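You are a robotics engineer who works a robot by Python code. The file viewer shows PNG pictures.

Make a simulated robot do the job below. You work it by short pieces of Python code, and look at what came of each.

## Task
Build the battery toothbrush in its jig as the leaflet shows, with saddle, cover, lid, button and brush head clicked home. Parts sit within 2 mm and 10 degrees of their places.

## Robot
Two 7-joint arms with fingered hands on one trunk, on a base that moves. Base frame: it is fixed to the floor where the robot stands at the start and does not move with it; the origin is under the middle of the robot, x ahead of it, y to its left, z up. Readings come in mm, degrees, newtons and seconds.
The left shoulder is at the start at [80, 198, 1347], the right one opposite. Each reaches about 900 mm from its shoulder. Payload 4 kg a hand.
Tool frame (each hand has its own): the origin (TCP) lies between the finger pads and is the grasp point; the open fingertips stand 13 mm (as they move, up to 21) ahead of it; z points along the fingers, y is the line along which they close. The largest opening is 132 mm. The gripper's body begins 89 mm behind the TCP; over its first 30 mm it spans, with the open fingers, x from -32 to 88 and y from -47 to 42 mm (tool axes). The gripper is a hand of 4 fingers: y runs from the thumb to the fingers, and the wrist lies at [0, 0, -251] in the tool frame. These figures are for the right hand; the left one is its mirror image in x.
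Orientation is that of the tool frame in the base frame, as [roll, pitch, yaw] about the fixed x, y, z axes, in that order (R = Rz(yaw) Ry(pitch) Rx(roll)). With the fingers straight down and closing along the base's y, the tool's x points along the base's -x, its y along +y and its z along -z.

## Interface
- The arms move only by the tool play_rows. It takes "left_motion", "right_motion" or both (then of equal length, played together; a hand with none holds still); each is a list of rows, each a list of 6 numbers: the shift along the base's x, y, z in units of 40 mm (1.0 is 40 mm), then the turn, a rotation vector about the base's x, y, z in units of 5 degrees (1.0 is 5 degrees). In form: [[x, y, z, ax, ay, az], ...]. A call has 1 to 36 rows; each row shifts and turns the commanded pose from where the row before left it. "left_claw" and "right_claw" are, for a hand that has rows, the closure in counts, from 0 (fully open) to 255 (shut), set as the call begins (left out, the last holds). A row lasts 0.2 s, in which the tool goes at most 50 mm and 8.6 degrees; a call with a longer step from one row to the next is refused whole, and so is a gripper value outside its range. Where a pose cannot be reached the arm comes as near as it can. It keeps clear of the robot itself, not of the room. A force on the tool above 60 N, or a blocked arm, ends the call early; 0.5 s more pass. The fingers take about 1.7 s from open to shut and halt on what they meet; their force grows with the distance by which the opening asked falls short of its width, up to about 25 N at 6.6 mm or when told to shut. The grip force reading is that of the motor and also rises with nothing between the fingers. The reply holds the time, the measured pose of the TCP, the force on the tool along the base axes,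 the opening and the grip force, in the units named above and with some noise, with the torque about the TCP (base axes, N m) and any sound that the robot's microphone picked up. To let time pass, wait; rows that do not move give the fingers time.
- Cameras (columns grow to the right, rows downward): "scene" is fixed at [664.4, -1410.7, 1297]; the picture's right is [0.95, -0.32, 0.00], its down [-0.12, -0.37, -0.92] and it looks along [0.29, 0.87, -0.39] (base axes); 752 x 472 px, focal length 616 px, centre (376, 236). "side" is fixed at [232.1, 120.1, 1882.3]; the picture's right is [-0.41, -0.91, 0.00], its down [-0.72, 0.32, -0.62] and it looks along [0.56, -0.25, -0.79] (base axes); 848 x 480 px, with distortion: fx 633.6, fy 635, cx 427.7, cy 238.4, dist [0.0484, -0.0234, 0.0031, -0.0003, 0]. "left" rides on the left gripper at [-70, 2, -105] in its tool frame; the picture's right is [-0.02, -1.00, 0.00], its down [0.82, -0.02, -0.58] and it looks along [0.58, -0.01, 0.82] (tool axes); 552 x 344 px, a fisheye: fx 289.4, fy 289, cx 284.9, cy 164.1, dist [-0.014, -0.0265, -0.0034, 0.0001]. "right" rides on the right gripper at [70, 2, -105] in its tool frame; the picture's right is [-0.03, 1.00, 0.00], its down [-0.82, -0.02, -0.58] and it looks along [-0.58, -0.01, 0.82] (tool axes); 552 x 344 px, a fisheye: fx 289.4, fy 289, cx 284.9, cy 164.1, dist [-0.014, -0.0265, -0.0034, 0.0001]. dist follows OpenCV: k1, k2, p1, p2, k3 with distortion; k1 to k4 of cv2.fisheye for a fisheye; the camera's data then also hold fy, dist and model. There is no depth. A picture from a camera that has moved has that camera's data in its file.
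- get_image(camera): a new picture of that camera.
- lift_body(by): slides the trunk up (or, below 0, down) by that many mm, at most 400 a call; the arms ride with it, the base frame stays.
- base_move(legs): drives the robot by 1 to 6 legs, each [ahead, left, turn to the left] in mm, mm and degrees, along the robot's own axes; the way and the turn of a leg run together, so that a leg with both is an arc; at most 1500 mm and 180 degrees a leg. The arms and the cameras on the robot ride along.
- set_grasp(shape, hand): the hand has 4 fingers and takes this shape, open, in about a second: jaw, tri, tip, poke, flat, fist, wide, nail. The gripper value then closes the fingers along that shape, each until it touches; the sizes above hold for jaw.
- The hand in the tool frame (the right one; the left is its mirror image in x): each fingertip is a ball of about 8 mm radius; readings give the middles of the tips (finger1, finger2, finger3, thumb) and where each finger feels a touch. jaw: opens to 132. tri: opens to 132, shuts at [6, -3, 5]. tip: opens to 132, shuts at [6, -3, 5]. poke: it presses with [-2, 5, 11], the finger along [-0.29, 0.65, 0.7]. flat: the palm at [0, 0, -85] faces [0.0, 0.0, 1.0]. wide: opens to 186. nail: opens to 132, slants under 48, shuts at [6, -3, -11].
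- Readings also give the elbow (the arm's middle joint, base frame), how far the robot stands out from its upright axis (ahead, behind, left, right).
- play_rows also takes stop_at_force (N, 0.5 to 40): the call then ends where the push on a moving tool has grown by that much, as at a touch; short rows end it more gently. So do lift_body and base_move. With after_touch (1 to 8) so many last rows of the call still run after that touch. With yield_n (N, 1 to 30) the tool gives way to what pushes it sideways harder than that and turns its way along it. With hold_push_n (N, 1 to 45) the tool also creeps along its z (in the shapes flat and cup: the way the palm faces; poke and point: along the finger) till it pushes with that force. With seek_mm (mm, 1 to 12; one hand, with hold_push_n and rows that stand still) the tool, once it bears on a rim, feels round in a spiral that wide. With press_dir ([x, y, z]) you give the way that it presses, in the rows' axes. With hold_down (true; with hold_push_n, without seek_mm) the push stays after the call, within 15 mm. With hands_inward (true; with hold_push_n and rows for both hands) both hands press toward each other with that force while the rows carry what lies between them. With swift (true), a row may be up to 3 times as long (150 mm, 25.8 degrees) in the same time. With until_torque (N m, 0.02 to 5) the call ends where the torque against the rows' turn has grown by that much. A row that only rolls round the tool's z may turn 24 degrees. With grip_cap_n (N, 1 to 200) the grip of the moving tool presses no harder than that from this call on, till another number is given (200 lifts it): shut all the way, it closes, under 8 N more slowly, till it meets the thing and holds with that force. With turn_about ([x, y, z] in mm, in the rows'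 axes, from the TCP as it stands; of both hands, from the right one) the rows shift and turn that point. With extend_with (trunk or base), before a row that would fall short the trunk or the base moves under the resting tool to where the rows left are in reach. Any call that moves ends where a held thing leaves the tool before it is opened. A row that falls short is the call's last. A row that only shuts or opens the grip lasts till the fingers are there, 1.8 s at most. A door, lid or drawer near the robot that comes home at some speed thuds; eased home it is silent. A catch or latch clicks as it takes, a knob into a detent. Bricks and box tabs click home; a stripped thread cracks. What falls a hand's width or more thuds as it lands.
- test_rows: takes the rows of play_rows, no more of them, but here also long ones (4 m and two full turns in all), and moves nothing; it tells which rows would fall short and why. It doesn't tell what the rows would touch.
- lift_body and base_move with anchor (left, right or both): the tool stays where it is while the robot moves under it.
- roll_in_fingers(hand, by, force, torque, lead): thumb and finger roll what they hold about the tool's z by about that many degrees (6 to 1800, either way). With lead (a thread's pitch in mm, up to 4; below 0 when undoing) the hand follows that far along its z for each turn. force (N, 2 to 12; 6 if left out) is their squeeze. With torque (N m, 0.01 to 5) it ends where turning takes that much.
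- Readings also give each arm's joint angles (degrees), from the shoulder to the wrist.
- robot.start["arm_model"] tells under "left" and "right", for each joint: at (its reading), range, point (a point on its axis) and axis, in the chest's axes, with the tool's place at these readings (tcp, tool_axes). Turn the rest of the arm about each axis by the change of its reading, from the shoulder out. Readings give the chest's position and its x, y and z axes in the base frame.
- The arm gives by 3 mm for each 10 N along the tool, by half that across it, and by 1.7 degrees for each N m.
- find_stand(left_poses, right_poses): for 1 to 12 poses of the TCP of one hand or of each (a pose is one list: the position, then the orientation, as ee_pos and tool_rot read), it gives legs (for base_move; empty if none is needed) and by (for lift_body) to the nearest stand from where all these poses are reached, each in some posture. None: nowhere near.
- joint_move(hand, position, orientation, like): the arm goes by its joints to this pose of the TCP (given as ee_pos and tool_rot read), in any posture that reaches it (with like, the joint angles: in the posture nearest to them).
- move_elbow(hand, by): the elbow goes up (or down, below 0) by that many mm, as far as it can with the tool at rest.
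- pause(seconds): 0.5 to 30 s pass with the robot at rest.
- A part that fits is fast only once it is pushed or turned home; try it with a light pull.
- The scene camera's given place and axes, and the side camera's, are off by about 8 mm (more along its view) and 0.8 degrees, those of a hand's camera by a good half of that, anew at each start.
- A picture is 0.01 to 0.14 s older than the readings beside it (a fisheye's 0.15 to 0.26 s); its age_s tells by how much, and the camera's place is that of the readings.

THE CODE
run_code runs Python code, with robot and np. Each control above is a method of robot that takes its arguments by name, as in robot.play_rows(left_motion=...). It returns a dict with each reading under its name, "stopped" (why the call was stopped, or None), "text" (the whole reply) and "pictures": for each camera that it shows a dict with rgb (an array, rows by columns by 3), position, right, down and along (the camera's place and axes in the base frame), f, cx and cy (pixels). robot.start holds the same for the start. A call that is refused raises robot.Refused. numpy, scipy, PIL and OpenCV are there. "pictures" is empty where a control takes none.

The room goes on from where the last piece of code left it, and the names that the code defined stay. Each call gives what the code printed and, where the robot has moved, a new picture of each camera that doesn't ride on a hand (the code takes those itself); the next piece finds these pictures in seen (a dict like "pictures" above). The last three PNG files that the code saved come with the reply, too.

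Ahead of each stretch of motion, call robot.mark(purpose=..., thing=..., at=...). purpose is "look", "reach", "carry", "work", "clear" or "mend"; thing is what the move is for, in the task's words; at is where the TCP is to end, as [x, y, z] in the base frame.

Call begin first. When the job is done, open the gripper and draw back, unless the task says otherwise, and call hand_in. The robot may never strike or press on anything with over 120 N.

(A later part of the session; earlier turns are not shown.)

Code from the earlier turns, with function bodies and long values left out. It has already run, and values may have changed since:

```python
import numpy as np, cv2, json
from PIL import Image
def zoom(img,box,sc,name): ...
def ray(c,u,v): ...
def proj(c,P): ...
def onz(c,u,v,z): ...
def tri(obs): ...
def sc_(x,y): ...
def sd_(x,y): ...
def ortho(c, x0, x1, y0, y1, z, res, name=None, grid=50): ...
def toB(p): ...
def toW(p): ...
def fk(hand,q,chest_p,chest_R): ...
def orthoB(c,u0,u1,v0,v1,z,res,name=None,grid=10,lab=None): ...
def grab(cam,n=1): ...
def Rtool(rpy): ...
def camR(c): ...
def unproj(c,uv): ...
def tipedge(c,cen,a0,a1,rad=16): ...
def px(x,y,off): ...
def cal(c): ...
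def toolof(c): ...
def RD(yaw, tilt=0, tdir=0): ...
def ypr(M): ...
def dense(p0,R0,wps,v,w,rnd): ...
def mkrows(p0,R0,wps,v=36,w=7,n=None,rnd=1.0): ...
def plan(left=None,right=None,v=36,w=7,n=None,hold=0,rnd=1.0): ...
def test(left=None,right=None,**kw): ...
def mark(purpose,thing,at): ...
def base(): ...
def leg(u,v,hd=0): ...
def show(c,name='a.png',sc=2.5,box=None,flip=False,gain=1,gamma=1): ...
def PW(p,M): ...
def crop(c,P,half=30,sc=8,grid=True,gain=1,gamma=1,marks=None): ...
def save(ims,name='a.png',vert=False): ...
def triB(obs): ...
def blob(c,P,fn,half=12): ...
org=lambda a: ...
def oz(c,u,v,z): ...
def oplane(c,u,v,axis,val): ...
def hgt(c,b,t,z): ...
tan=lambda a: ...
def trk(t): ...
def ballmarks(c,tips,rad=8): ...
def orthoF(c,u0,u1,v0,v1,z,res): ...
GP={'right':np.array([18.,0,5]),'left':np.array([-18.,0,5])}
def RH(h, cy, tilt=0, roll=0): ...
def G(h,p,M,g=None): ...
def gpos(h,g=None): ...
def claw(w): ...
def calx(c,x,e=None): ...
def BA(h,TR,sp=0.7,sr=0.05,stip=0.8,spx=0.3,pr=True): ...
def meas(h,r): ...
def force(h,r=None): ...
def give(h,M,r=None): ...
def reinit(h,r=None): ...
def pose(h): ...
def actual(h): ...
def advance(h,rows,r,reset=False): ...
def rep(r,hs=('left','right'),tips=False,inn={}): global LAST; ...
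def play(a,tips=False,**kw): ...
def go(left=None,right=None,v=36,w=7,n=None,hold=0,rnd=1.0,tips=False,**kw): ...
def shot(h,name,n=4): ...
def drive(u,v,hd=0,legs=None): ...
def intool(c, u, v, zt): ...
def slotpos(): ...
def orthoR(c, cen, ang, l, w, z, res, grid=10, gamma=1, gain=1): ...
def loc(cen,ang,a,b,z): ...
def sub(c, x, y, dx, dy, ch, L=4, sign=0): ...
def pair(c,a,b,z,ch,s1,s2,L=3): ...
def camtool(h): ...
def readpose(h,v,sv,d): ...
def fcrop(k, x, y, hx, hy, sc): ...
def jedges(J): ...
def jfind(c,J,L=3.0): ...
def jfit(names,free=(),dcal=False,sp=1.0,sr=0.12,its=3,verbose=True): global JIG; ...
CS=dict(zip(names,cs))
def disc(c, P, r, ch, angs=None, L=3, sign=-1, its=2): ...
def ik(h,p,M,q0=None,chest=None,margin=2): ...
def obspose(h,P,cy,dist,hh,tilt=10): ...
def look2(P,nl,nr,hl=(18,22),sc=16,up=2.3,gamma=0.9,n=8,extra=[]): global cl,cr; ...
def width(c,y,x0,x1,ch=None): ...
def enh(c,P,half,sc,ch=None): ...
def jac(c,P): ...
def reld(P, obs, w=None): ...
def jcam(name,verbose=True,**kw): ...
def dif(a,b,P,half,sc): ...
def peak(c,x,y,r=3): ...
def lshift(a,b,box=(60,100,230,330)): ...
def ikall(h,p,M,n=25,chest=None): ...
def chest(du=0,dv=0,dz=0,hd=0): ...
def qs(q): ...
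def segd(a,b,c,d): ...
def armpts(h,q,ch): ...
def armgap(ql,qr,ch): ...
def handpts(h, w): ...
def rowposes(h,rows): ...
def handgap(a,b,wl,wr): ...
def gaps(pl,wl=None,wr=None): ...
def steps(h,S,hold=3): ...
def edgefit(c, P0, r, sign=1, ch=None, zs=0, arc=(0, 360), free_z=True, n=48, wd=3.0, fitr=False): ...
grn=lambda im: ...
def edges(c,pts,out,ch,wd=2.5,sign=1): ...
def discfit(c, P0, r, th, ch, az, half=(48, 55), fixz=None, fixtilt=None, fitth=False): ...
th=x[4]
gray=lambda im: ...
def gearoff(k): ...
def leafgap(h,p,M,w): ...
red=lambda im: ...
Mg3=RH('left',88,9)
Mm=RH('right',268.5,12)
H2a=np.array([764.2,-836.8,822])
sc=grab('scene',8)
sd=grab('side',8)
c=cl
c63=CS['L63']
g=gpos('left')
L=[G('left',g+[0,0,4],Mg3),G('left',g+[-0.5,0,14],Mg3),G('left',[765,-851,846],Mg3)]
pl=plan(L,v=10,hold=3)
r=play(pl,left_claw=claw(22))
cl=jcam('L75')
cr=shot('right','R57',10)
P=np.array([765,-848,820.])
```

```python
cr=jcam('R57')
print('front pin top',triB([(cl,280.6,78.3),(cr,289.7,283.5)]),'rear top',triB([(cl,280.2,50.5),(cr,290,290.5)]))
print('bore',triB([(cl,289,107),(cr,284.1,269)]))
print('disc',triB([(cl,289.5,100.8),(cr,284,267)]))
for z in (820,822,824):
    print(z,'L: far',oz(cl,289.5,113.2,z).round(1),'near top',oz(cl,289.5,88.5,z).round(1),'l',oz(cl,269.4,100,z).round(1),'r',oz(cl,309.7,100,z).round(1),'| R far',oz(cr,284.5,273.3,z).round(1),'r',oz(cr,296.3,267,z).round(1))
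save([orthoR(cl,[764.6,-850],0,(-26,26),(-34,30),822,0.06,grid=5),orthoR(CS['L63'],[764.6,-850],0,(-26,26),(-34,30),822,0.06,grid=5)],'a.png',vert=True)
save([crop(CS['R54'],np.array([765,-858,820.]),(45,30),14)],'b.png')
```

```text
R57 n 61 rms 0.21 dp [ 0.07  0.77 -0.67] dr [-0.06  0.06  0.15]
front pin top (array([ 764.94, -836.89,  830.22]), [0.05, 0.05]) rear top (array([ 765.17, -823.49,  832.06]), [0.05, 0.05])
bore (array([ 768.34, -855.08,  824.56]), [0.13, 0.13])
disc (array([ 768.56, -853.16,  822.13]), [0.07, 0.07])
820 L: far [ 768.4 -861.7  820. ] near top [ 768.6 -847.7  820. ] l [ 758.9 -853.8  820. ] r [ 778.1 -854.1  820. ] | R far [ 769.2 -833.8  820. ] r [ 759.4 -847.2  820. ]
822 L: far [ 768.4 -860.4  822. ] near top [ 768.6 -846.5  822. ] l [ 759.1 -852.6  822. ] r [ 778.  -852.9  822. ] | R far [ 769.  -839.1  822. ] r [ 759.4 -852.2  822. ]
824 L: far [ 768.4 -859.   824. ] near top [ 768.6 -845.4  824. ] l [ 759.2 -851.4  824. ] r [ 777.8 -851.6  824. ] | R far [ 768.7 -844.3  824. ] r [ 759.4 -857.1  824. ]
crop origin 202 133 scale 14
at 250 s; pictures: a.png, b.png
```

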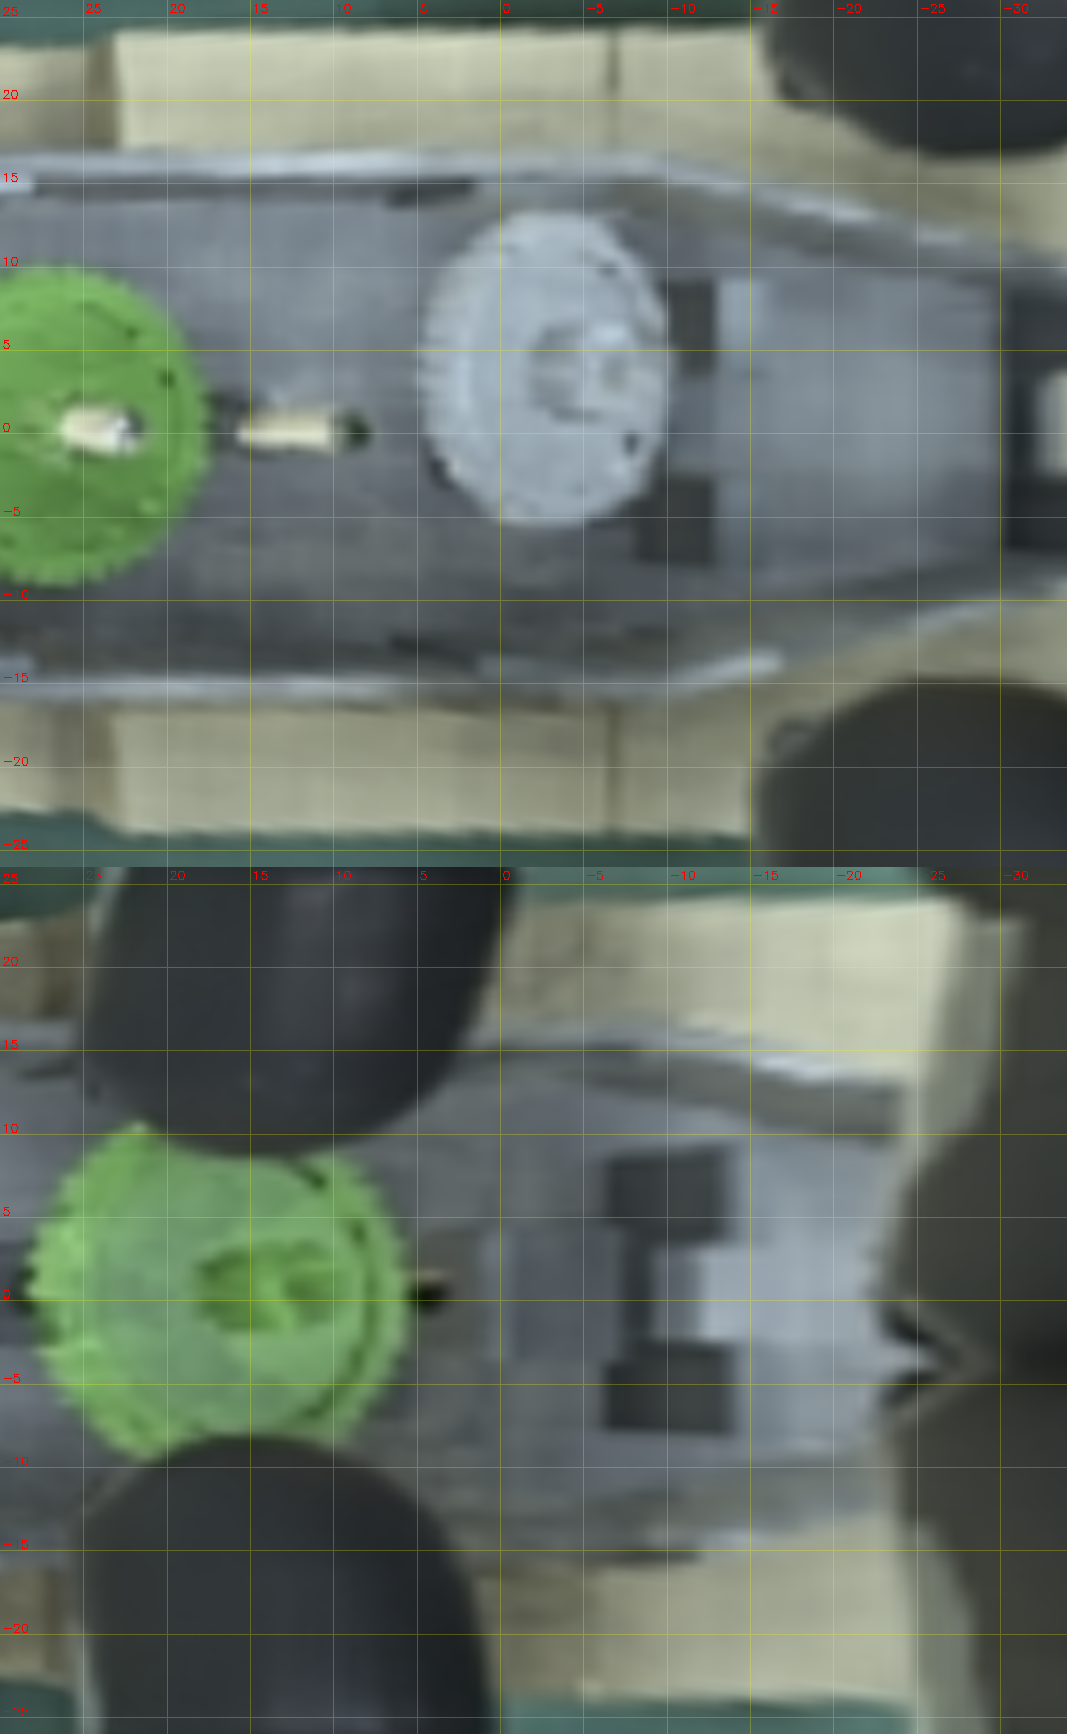

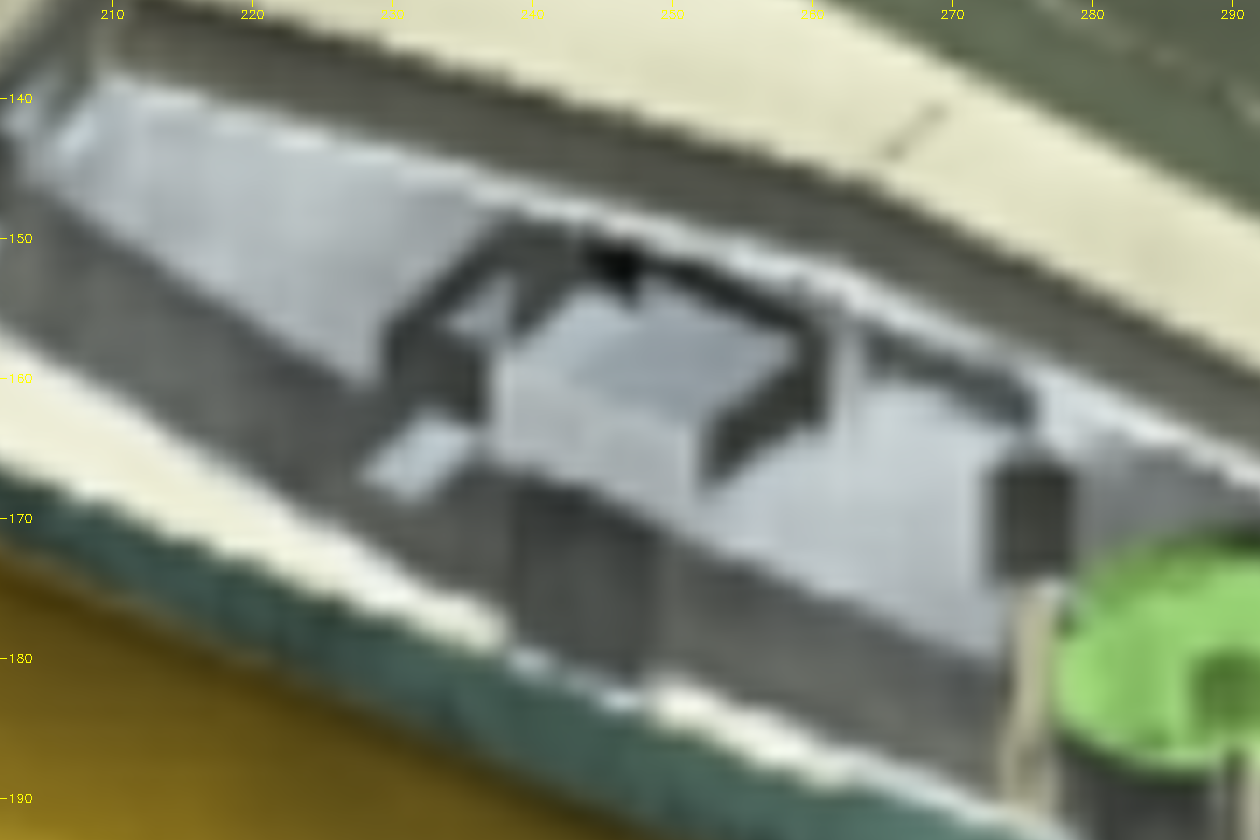

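```python
for k,fp in (('L62',(287.6,156.5)),('L63',(289.2,158.5)),('L64',(291,159.8)),('L65',(291.3,170.4))):
    c=CS[k];p,M=c['tool'];P0=p+M@[-17.35,-1.9,-5];x,e=discfit(c,P0,9.55,th,grn,268,fixz=P0[2])
    F=oz(c,*fp,832.3);print(k,np.r_[x[:2],P0[2]].round(2),x[3].round(1),'front',F.round(2),'gear-front',(x[:2]-F[:2]).round(2))
c=CS['L65'];print('rear pin in bore',oz(c,289.5,145.5,832.3).round(2))
c=CS['L75'];print(oz(c,280.6,78.0,832.3).round(2),oz(c,280.2,50.3,832.3).round(2),oz(c,280.9,67,822).round(2),oz(c,280.3,44.5,825.5).round(2))
c=CS['L73'];print(oz(c,279.4,102.8,832.3).round(2))
c=CS['L74'];print('tray edge',[oz(c,x/3,y/3,830).round(1) for x,y in ((1362,105),(1310,280),(1262,440))])
save([crop(CS['L75'],(281,62),(16,26),20),crop(CS['L65'],(290,158),(16,26),20)],'a.png')
```

```text
L62 [ 764.85 -824.85  835.27] 0.6 front [ 764.02 -836.87  832.3 ] gear-front [ 0.83 12.02]
L63 [ 765.16 -823.68  834.89] 1.4 front [ 764.86 -836.35  832.3 ] gear-front [ 0.3  12.67]
L64 [ 764.41 -824.21  834.74] 1.6 front [ 765.04 -837.52  832.3 ] gear-front [-0.63 13.31]
L65 [ 763.25 -821.95  828.45] -3.8 front [ 763.82 -836.03  832.3 ] gear-front [-0.58 14.08]
rear pin in bore [ 763.23 -822.36  832.3 ]
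[ 764.96 -835.67  832.3 ] [ 765.13 -823.31  832.3 ] [ 764.93 -835.48  822.  ] [ 765.05 -823.4   825.5 ]
[ 764.9 -823.8  832.3]
tray edge [array([ 823.6, -792.9,  830. ]), array([ 822.5, -816.6,  830. ]), array([ 823.2, -842.8,  830. ])]
crop origin 265 36 scale 20
crop origin 274 132 scale 20
at 250 s; pictures: a.png
```

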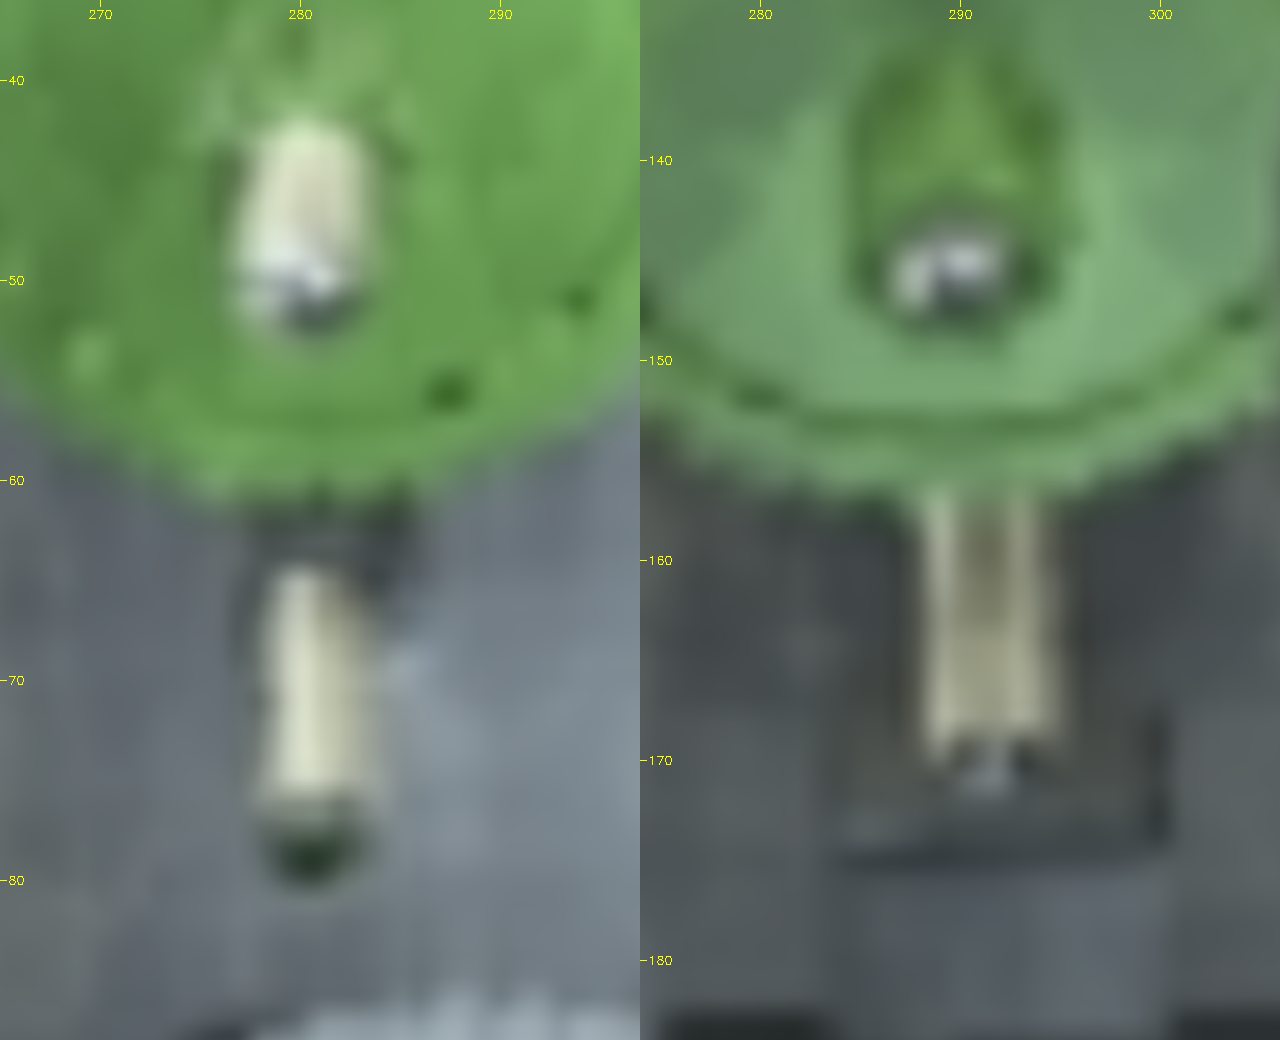

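```python
RN=np.array([18.5,0.5,-3.0]);GP['right']=RN
Mh=RH('right',325,12);HB=np.array([768.4,-853.9,822.0])
gl=gpos('left');gr=gpos('right')
L=[G('left',gl+[0,15,14],Mg3),G('left',[772,-700,868],Mg3),G('left',[774,-525,862],Mg3)]
Rr=[G('right',gr+[0,0,22],Mm),G('right',[768,-900,862],RH('right',305,12)),G('right',HB+[0,0,30],Mh),G('right',HB+[0,0,18],Mh)]
pl=plan(L,Rr,v=30,hold=4)
tx=robot.test_rows(**pl)['text'];print(len(pl['left_motion']),tx[:100],gaps(pl,22,20))
ql,_=ik('left',*L[-1]);qr,e=ik('right',*Rr[-1]);print(qs(qr),e,armgap(ql,qr,chest()))
print(leafgap('right',*G('right',HB,Mh),10))
if tx.startswith('every') and min(gaps(pl,22,20))>20:
    mark('mend','white gear',G('right',HB,Mh)[0]);r=play(pl,right_claw=claw(8))
    shot('right','R58',10);cr=jcam('R58')
    save([crop(cr,HB,(50,44),10,gamma=0.9,marks=[([[768.34,-855.08,824.56]],(255,0,0))])],'a.png');show(cr,'b.png',2)
```

```text
18 every row is in reach
left fingertips at the last pose, as now bent (base frame): [[847.0, -355.0, 8 [57, 71, 85, 96, 108, 117, 128, 138, 150, 163, 176, 191, 205, 211, 211, 211, 211, 211]
 -16  -30   73   65  127  152  -98 0.00027656317809714805 348.93984770349084
141
t 254.2 stopped None []
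  left G [ 773.55 -523.54  862.79] ypr [-91.9  -0.4  -9.1] inn [-0.6, 1.9, 1.1] F [ 0.2 -0.  -0.1] T [0.03 0.   0.02] w 20.7 g 0.0 q [ 12 -32  67  79 121 158 -80] touch None
  right G [ 767.53 -853.1   839.86] ypr [-35.3 -10.    6.7] inn [-1.3, 1.3, -0.2] F [0.4 0.3 0.1] T [0.01 0.02 0.01] w 7.9 g 0.1 q [-16 -33  78  60 130 147 -95] touch None
R58 n 47 rms 0.27 dp [ 0.85 -0.02  0.01] dr [ 0.04  0.02 -0.05]
crop origin 230 53 scale 10
at 254 s; pictures: scene, side, a.png, b.png
```

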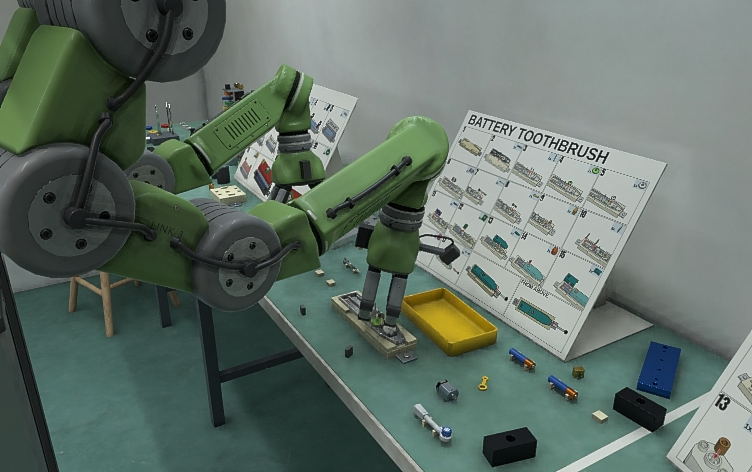

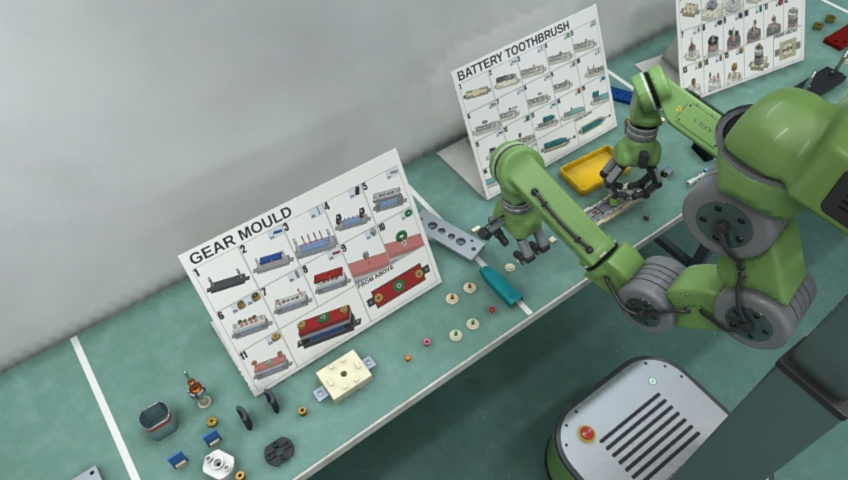

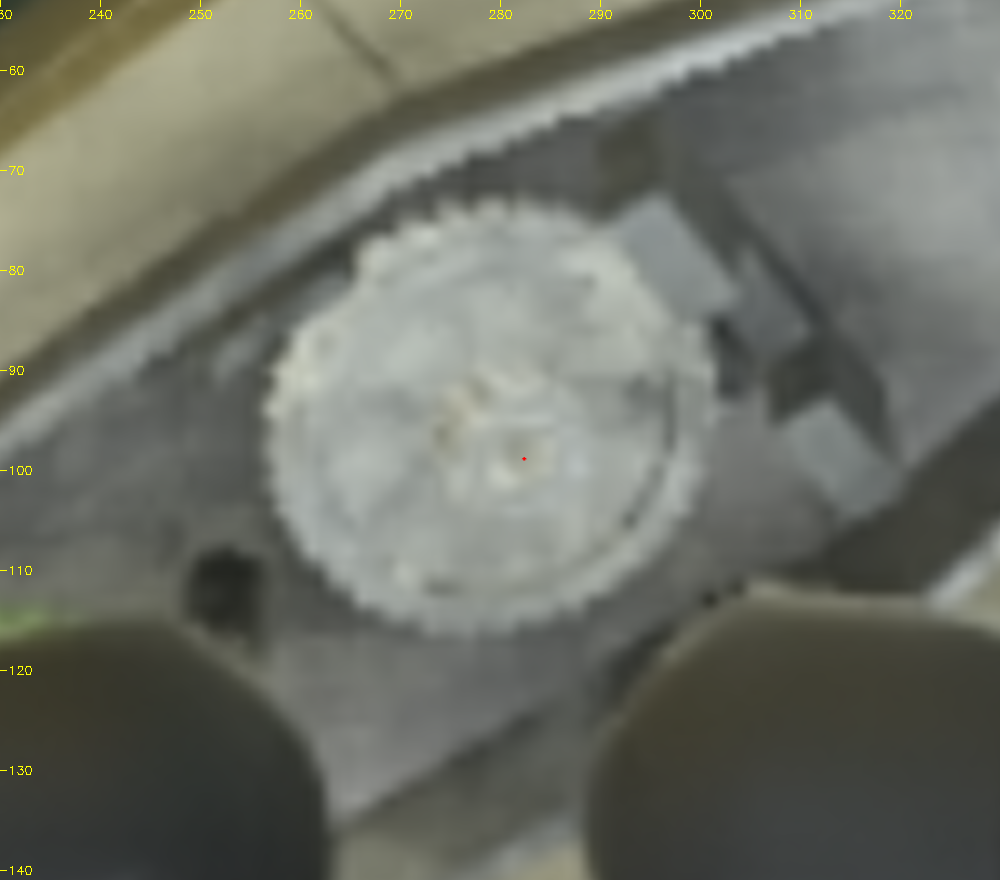

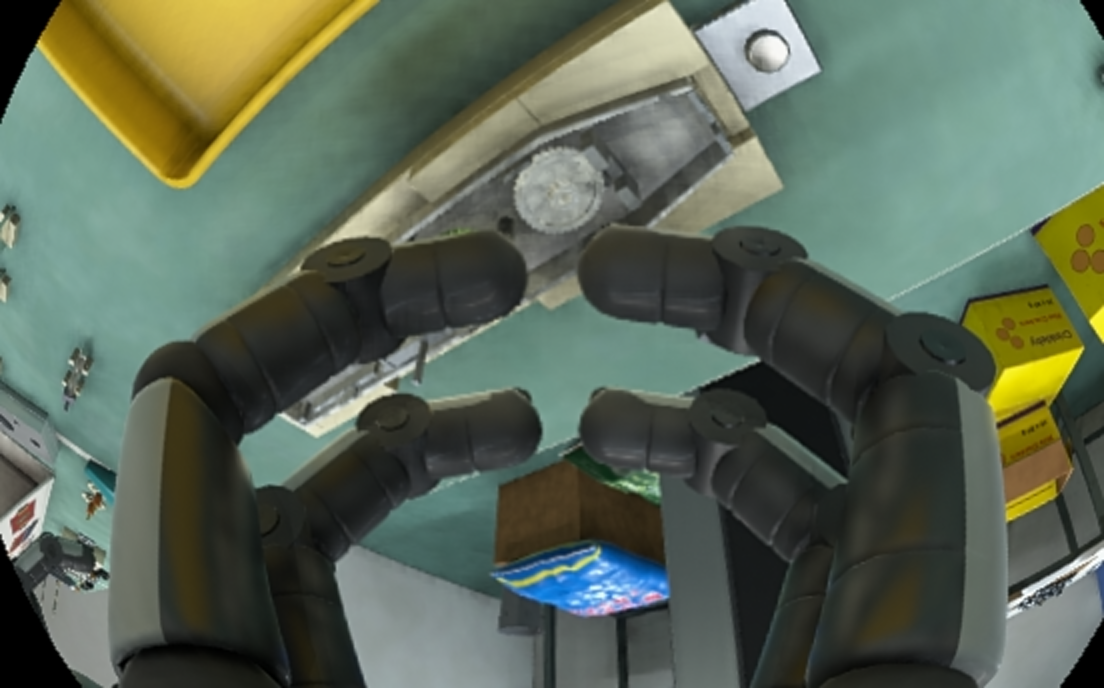

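```python
p,M=cr['tool'];print([proj(cr,toW(p+M@np.array([18,y,-11])))[0].round(1) for y in (-1,0,1)])
print(triB([(cl,289,107),(cr,282.4,98.7),(CS['R57'],284.1,269)]))
RN=np.array([18.5,0,-3.0]);GP['right']=RN
gj=p+M@RN;d=np.array([768.4,-854.2,828.5])-gj;print(gj,d)
p0,M0=pose('right')
r=go(None,[(p0+d*[1,1,0.4],Mh),(p0+d,Mh)],n=3,hold=3)
shot('right','R59',8);cr=jcam('R59');p,M=cr['tool'];print(p+M@RN)
save([crop(cr,HB,(50,44),10,gamma=0.9,marks=[([[768.34,-855.08,824.56]],(255,0,0)),([p+M@RN-[0,0,k] for k in (0,2,4,6)],(0,0,255))])],'a.png')
```

```text
[array([272.8, 138.1]), array([275.8, 138. ]), array([278.7, 138. ])]
(array([ 768.35, -855.1 ,  824.55]), [0.13, 0.02, 0.12])
[ 768.67 -852.6   839.91] [ -0.27  -1.6  -11.41]
t 255.4 stopped None []
  right G [ 767.71 -853.72  828.74] ypr [-34.9  -9.7   6.8] inn [0.2, 1.2, 0.6] F [-0.1  0.1 -0. ] T [0.   0.02 0.03] w 7.9 g 0.0 q [-16 -33  75  62 132 144 -94] touch None
R59 n 35 rms 0.29 dp [ 0.24  0.85 -0.2 ] dr [ 0.1  -0.01  0.05]
[ 767.92 -852.78  828.6 ]
crop origin 228 68 scale 10
at 255 s; pictures: scene, side, a.png
```

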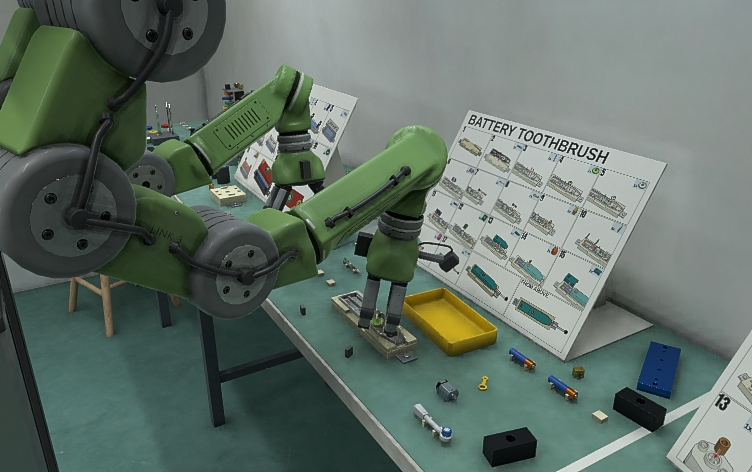

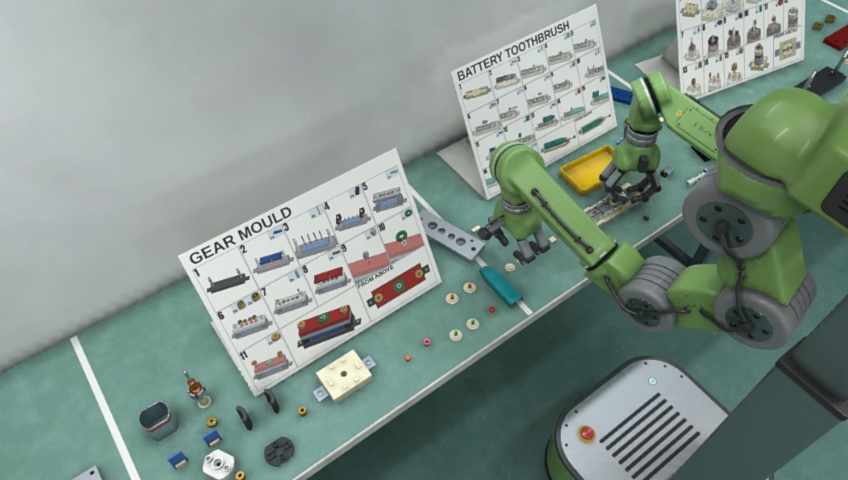

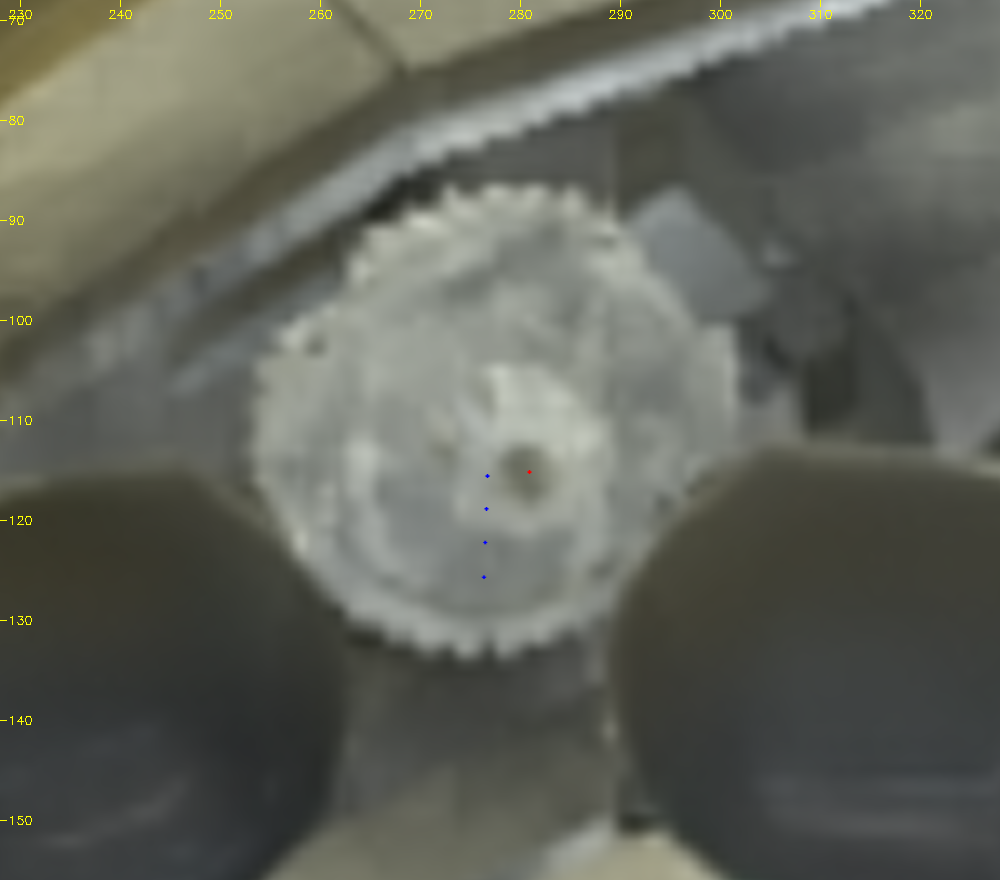

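```python
S=[[0.5,-1.3,-1.2]]+[[0,0,-1.1]]*6
r=play(steps('right',S),stop_at_force=3)
shot('right','R60',8);cr=jcam('R60');p,M=cr['tool'];print(p+M@RN)
save([crop(cr,(278,122),(50,44),10,gamma=0.9,marks=[([p+M@RN+[0,0,k] for k in (0,2)],(0,0,255))])],'a.png')
```

```text
t 257.3 stopped stopped in row 7 (right hand): the force on the tool changed by as much as was asked; the commanded pose now lies on the row's line, as far along as the tool got ["stopped in row 7 (right hand): the force on the tool changed by as much as was asked; the commanded pose now lies on the row's line, as far along as the tool got"]
  right G [ 767.88 -853.91  825.11] ypr [-34.8  -9.4   6.8] inn ([-0.5, 1.0, 3.4], 'reset') F [0.5 0.6 2.4] T [ 0.01 -0.04  0.05] w 7.9 g 0.0 q [-16 -32  74  62 133 144 -93] touch [None, None, None, [23.6, -8.8, -2.7]]
R60 n 34 rms 0.34 dp [ 1.41 -1.09 -0.28] dr [ 0.06  0.05 -0.05]
[ 769.25 -854.87  824.92]
crop origin 228 78 scale 10
at 257 s; pictures: scene, side, a.png
```

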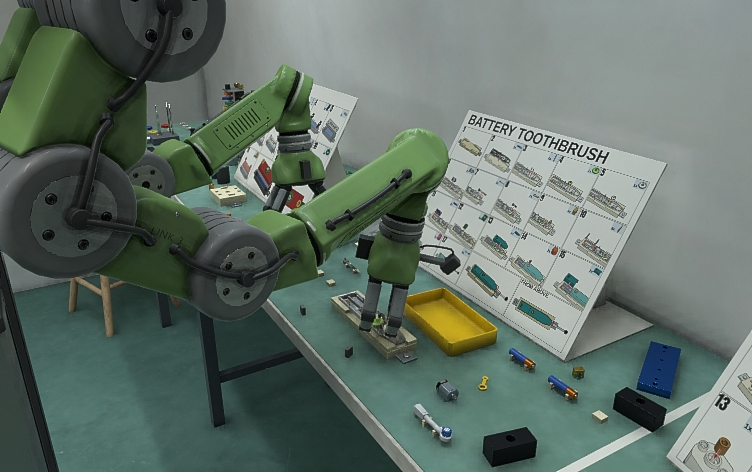

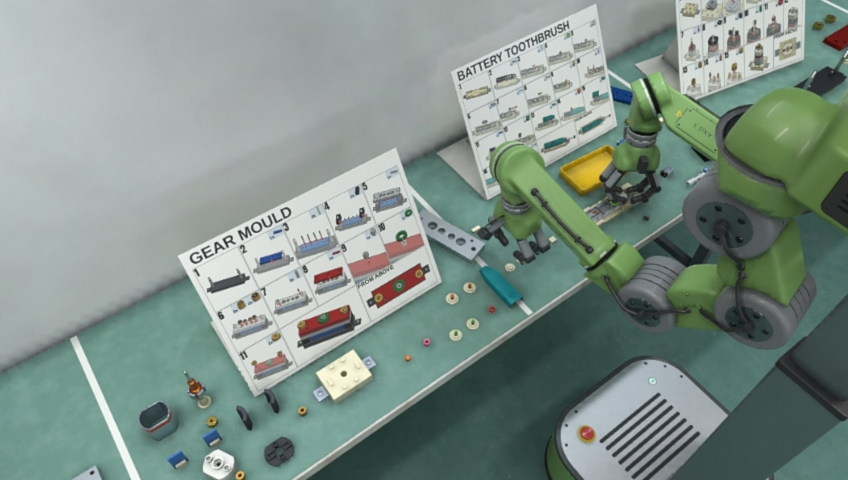

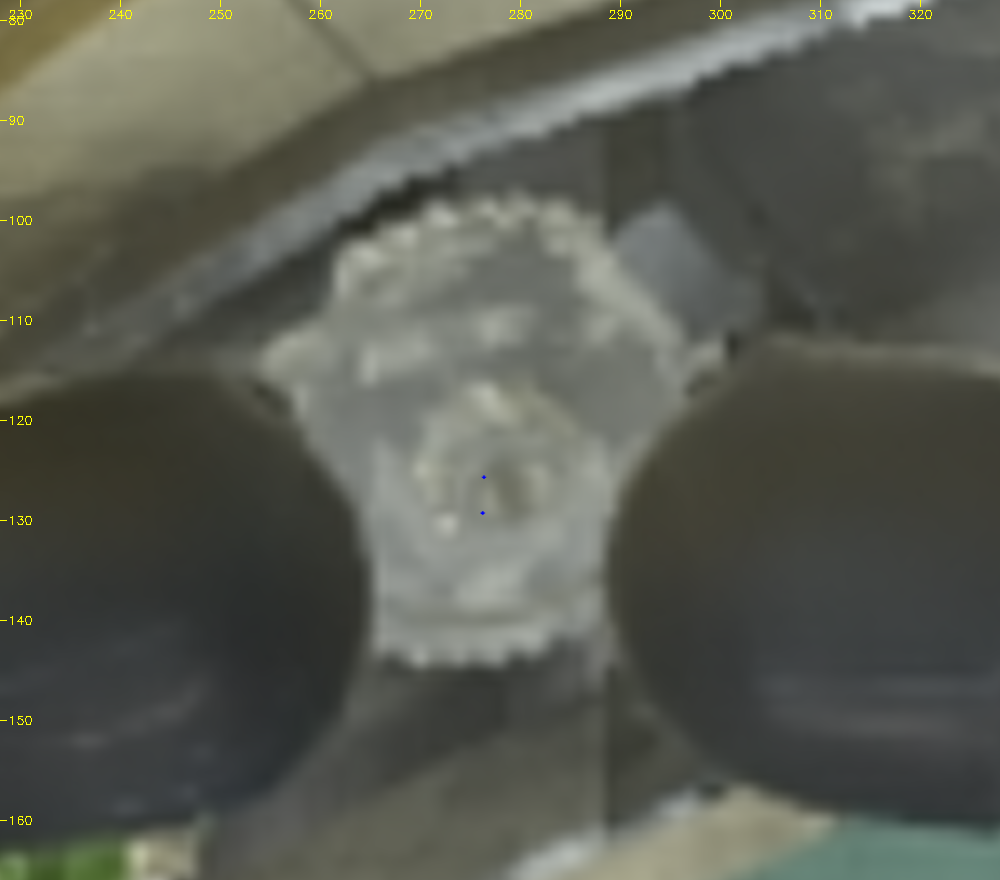

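```python
Mh2=RH('right',333,12);g=gpos('right');sh=np.array([np.cos(np.radians(153)),np.sin(np.radians(153)),0])*1.9+np.array([np.cos(np.radians(243)),np.sin(np.radians(243)),0])*0.4
pl=plan(None,[G('right',g+sh+[0,0,0.8],Mh2)],n=2)
pl['right_motion']+=steps('right',[[0,0,-1.0]]*5)['right_motion']
r=play(pl,right_claw=claw(5),stop_at_force=3.5)
shot('right','R61',8);cr=jcam('R61');p,M=cr['tool'];print(p+M@RN)
save([crop(cr,(278,122),(50,44),10,gamma=0.9,marks=[([p+M@RN+[0,0,k] for k in (0,2)],(0,0,255))])],'a.png')
```

```text
t 259.7 stopped stopped in row 10 (right hand): the force on the tool changed by as much as was asked; the commanded pose now lies on the row's line, as far along as the tool got ["stopped in row 10 (right hand): the force on the tool changed by as much as was asked; the commanded pose now lies on the row's line, as far along as the tool got"]
  right G [ 767.3  -854.22  821.43] ypr [-26.9 -10.7   5.5] inn ([1.3, -0.8, 0.1], 'reset') F [0.3 0.3 4. ] T [-0.   -0.05  0.  ] w 5.0 g 0.0 q [ -16  -32   76   59  132  144 -101] touch [[22.0, 7.1, -3.5], None, None, [21.0, -9.7, -6.4]]
R61 n 38 rms 0.26 dp [-0.13 -0.85  0.62] dr [ 0.11 -0.05  0.04]
[ 767.22 -854.96  822.07]
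crop origin 228 78 scale 10
at 260 s; pictures: scene, side, a.png
```

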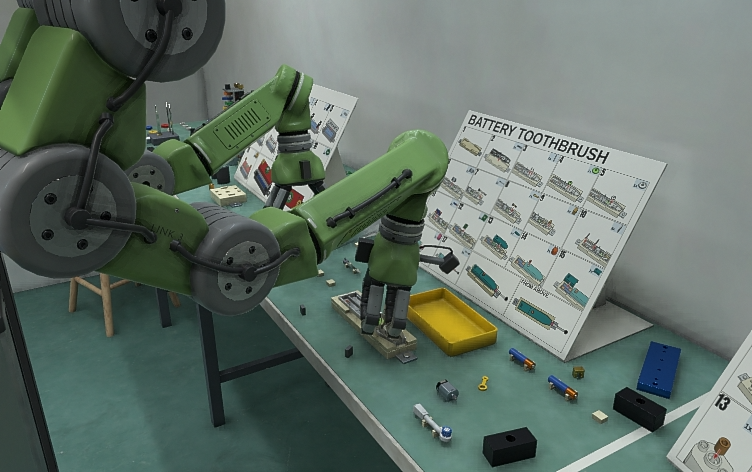

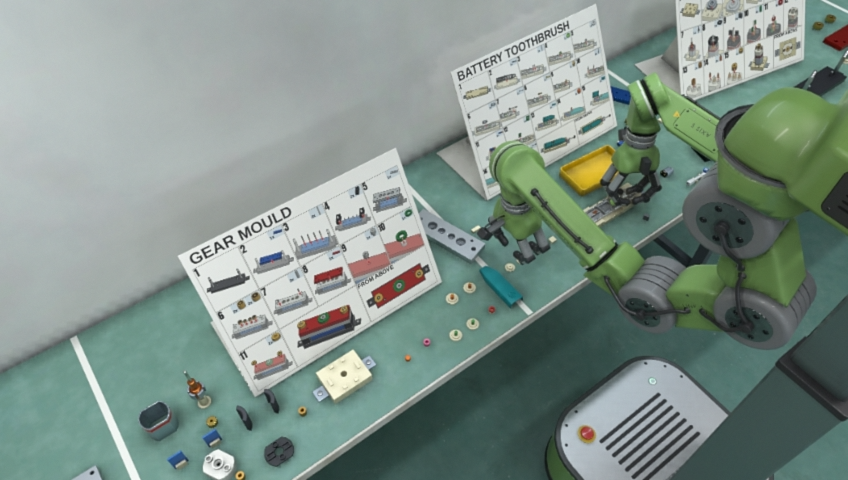

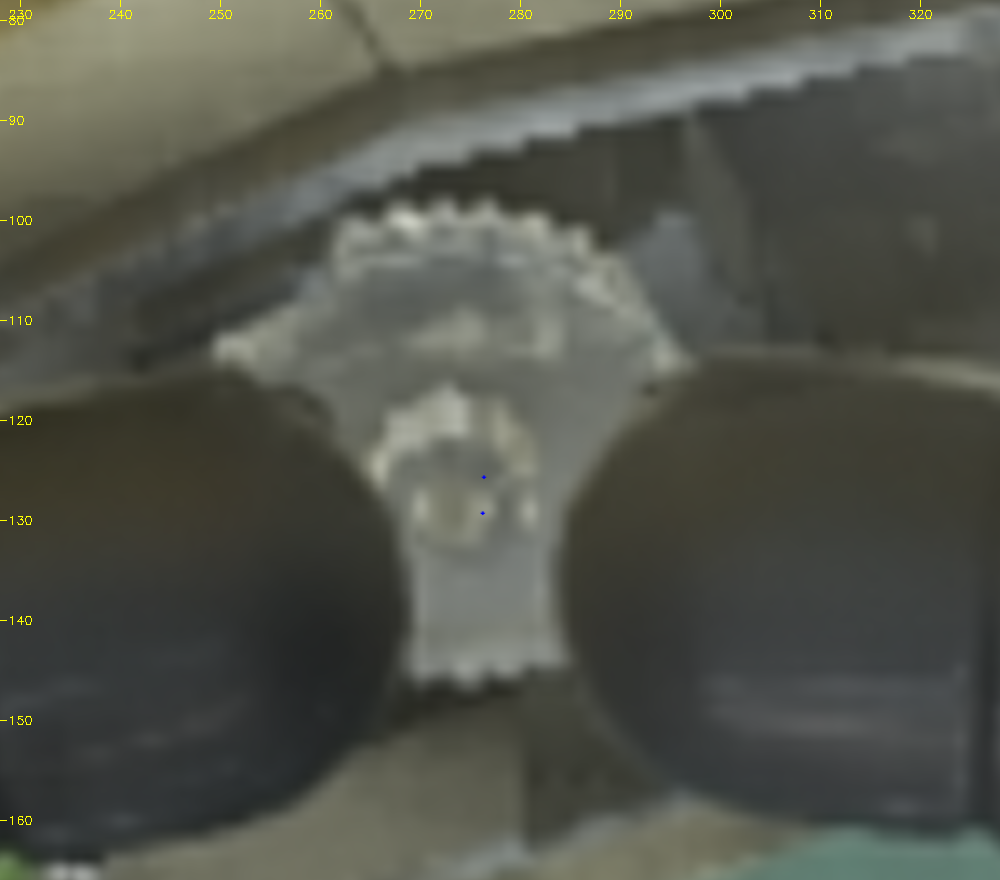

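```python
r=play(steps('right',[[0.15,0.35,0.5]],hold=4),True,right_claw=255,grip_cap_n=8)
shot('right','R62',8);cr=jcam('R62');p,M=cr['tool'];print(p+M@RN)
save([crop(cr,(278,122),(50,44),10,gamma=0.9)],'a.png')
```

```text
t 260.8 stopped None []
  right G [ 767.37 -853.92  821.67] ypr [-26.9 -10.7   5.5] inn [-0.3, 0.4, 1.7] F [-0.1 -0.1  3.1] T [-0.   -0.07 -0.01] w 0.0 g 4.8 q [ -16  -32   76   59  132  144 -101] touch [[18.8, 2.8, -5.0], None, None, [19.2, -3.2, -3.8]]
   tips [[17.8, 7.6, -10.9], [-17.7, 5.4, -11.2], [-17.5, -5.5, -12.4], [17.5, -8.5, -11.2]]
R62 n 44 rms 0.21 dp [ 0.55 -0.16  0.93] dr [ 0.12  0.05 -0.02]
[ 767.86 -853.89  822.72]
crop origin 228 78 scale 10
at 261 s; pictures: scene, side, a.png
```

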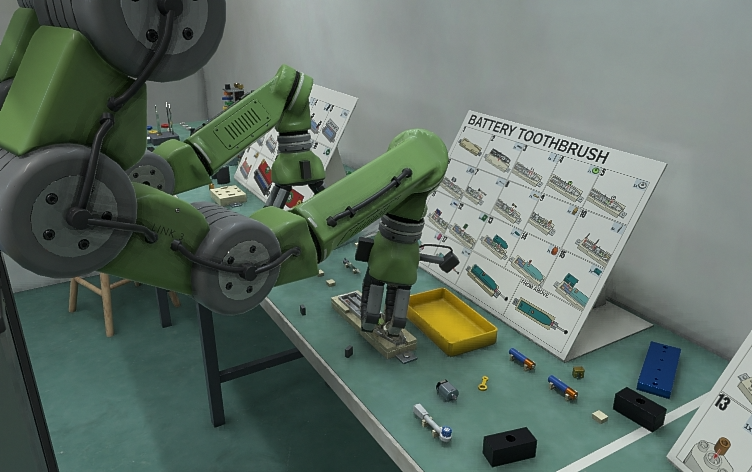

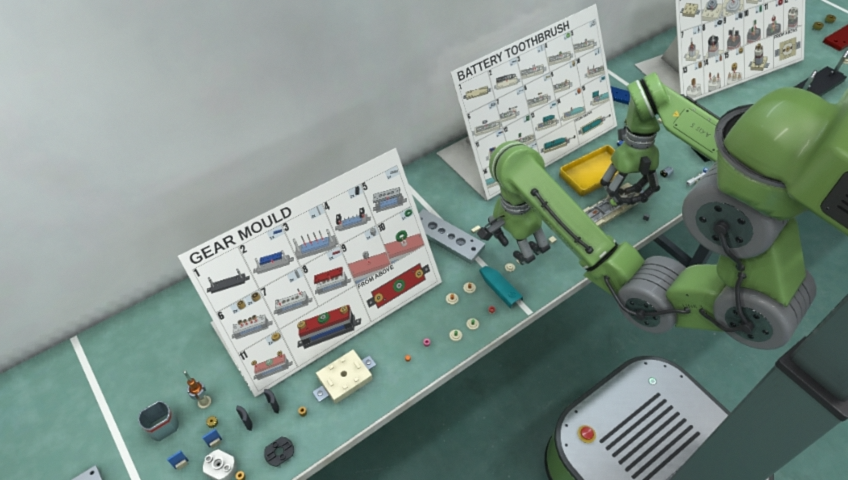

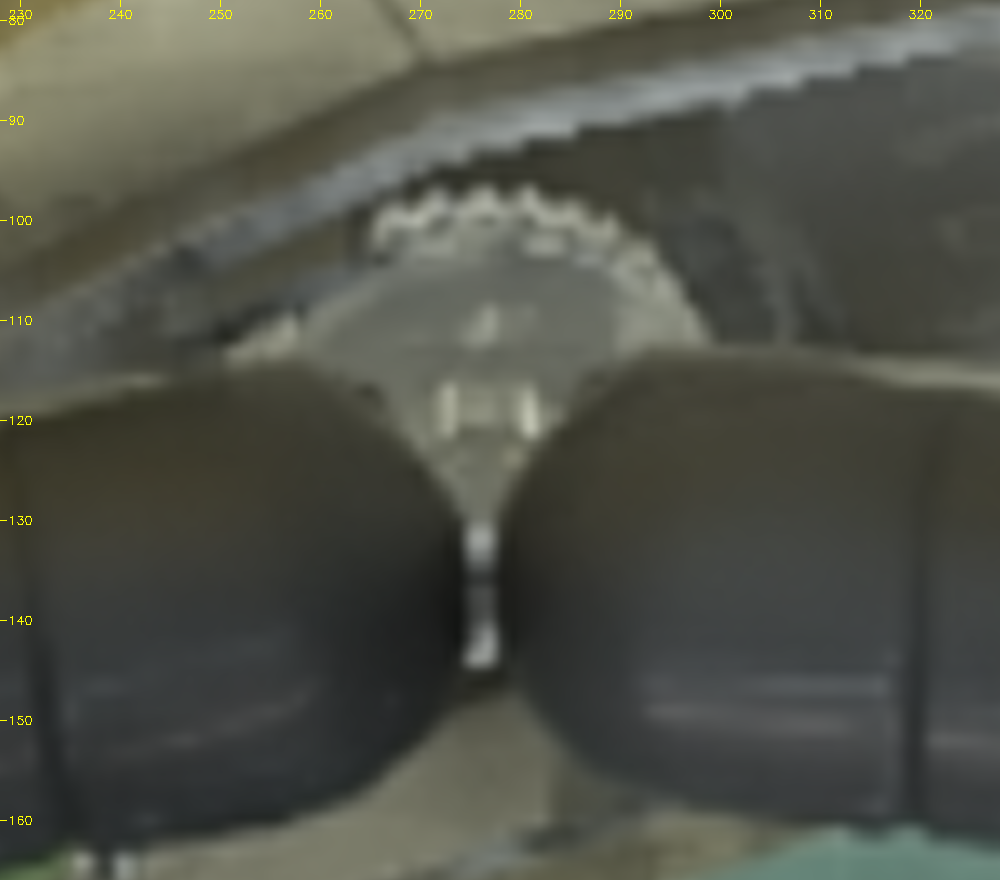

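```python
S=[[-0.4,0.2,0.9],[-1.2,0.4,0.5],[-0.6,0.2,1.5],[0,0,3],[0,0,4],[0,0,4]]
r=play(steps('right',S),True)
shot('right','R63',8);cr=jcam('R63');p,M=cr['tool'];print(p+M@RN)
save([crop(cr,(278,112),(50,50),10,gamma=0.9)],'a.png')
```

```text
t 262.7 stopped None []
  right G [ 764.73 -853.16  835.25] ypr [-26.9 -10.7   5.5] inn [-0.7, -0.2, 1.1] F [-0.1  0.2  0.2] T [0.   0.01 0.  ] w 0.0 g 8.0 q [ -16  -34   80   58  130  147 -103] touch [[18.5, 2.8, -4.2], None, None, [19.6, -3.3, -3.9]]
   tips [[17.9, 8.4, -10.0], [-17.7, 5.4, -11.2], [-17.5, -5.5, -12.4], [18.2, -7.8, -10.4]]
R63 n 46 rms 0.27 dp [-0.08 -0.5   1.02] dr [ 0.04 -0.12 -0.02]
[ 764.83 -853.58  836.18]
crop origin 228 62 scale 10
at 263 s; pictures: scene, side, a.png
```

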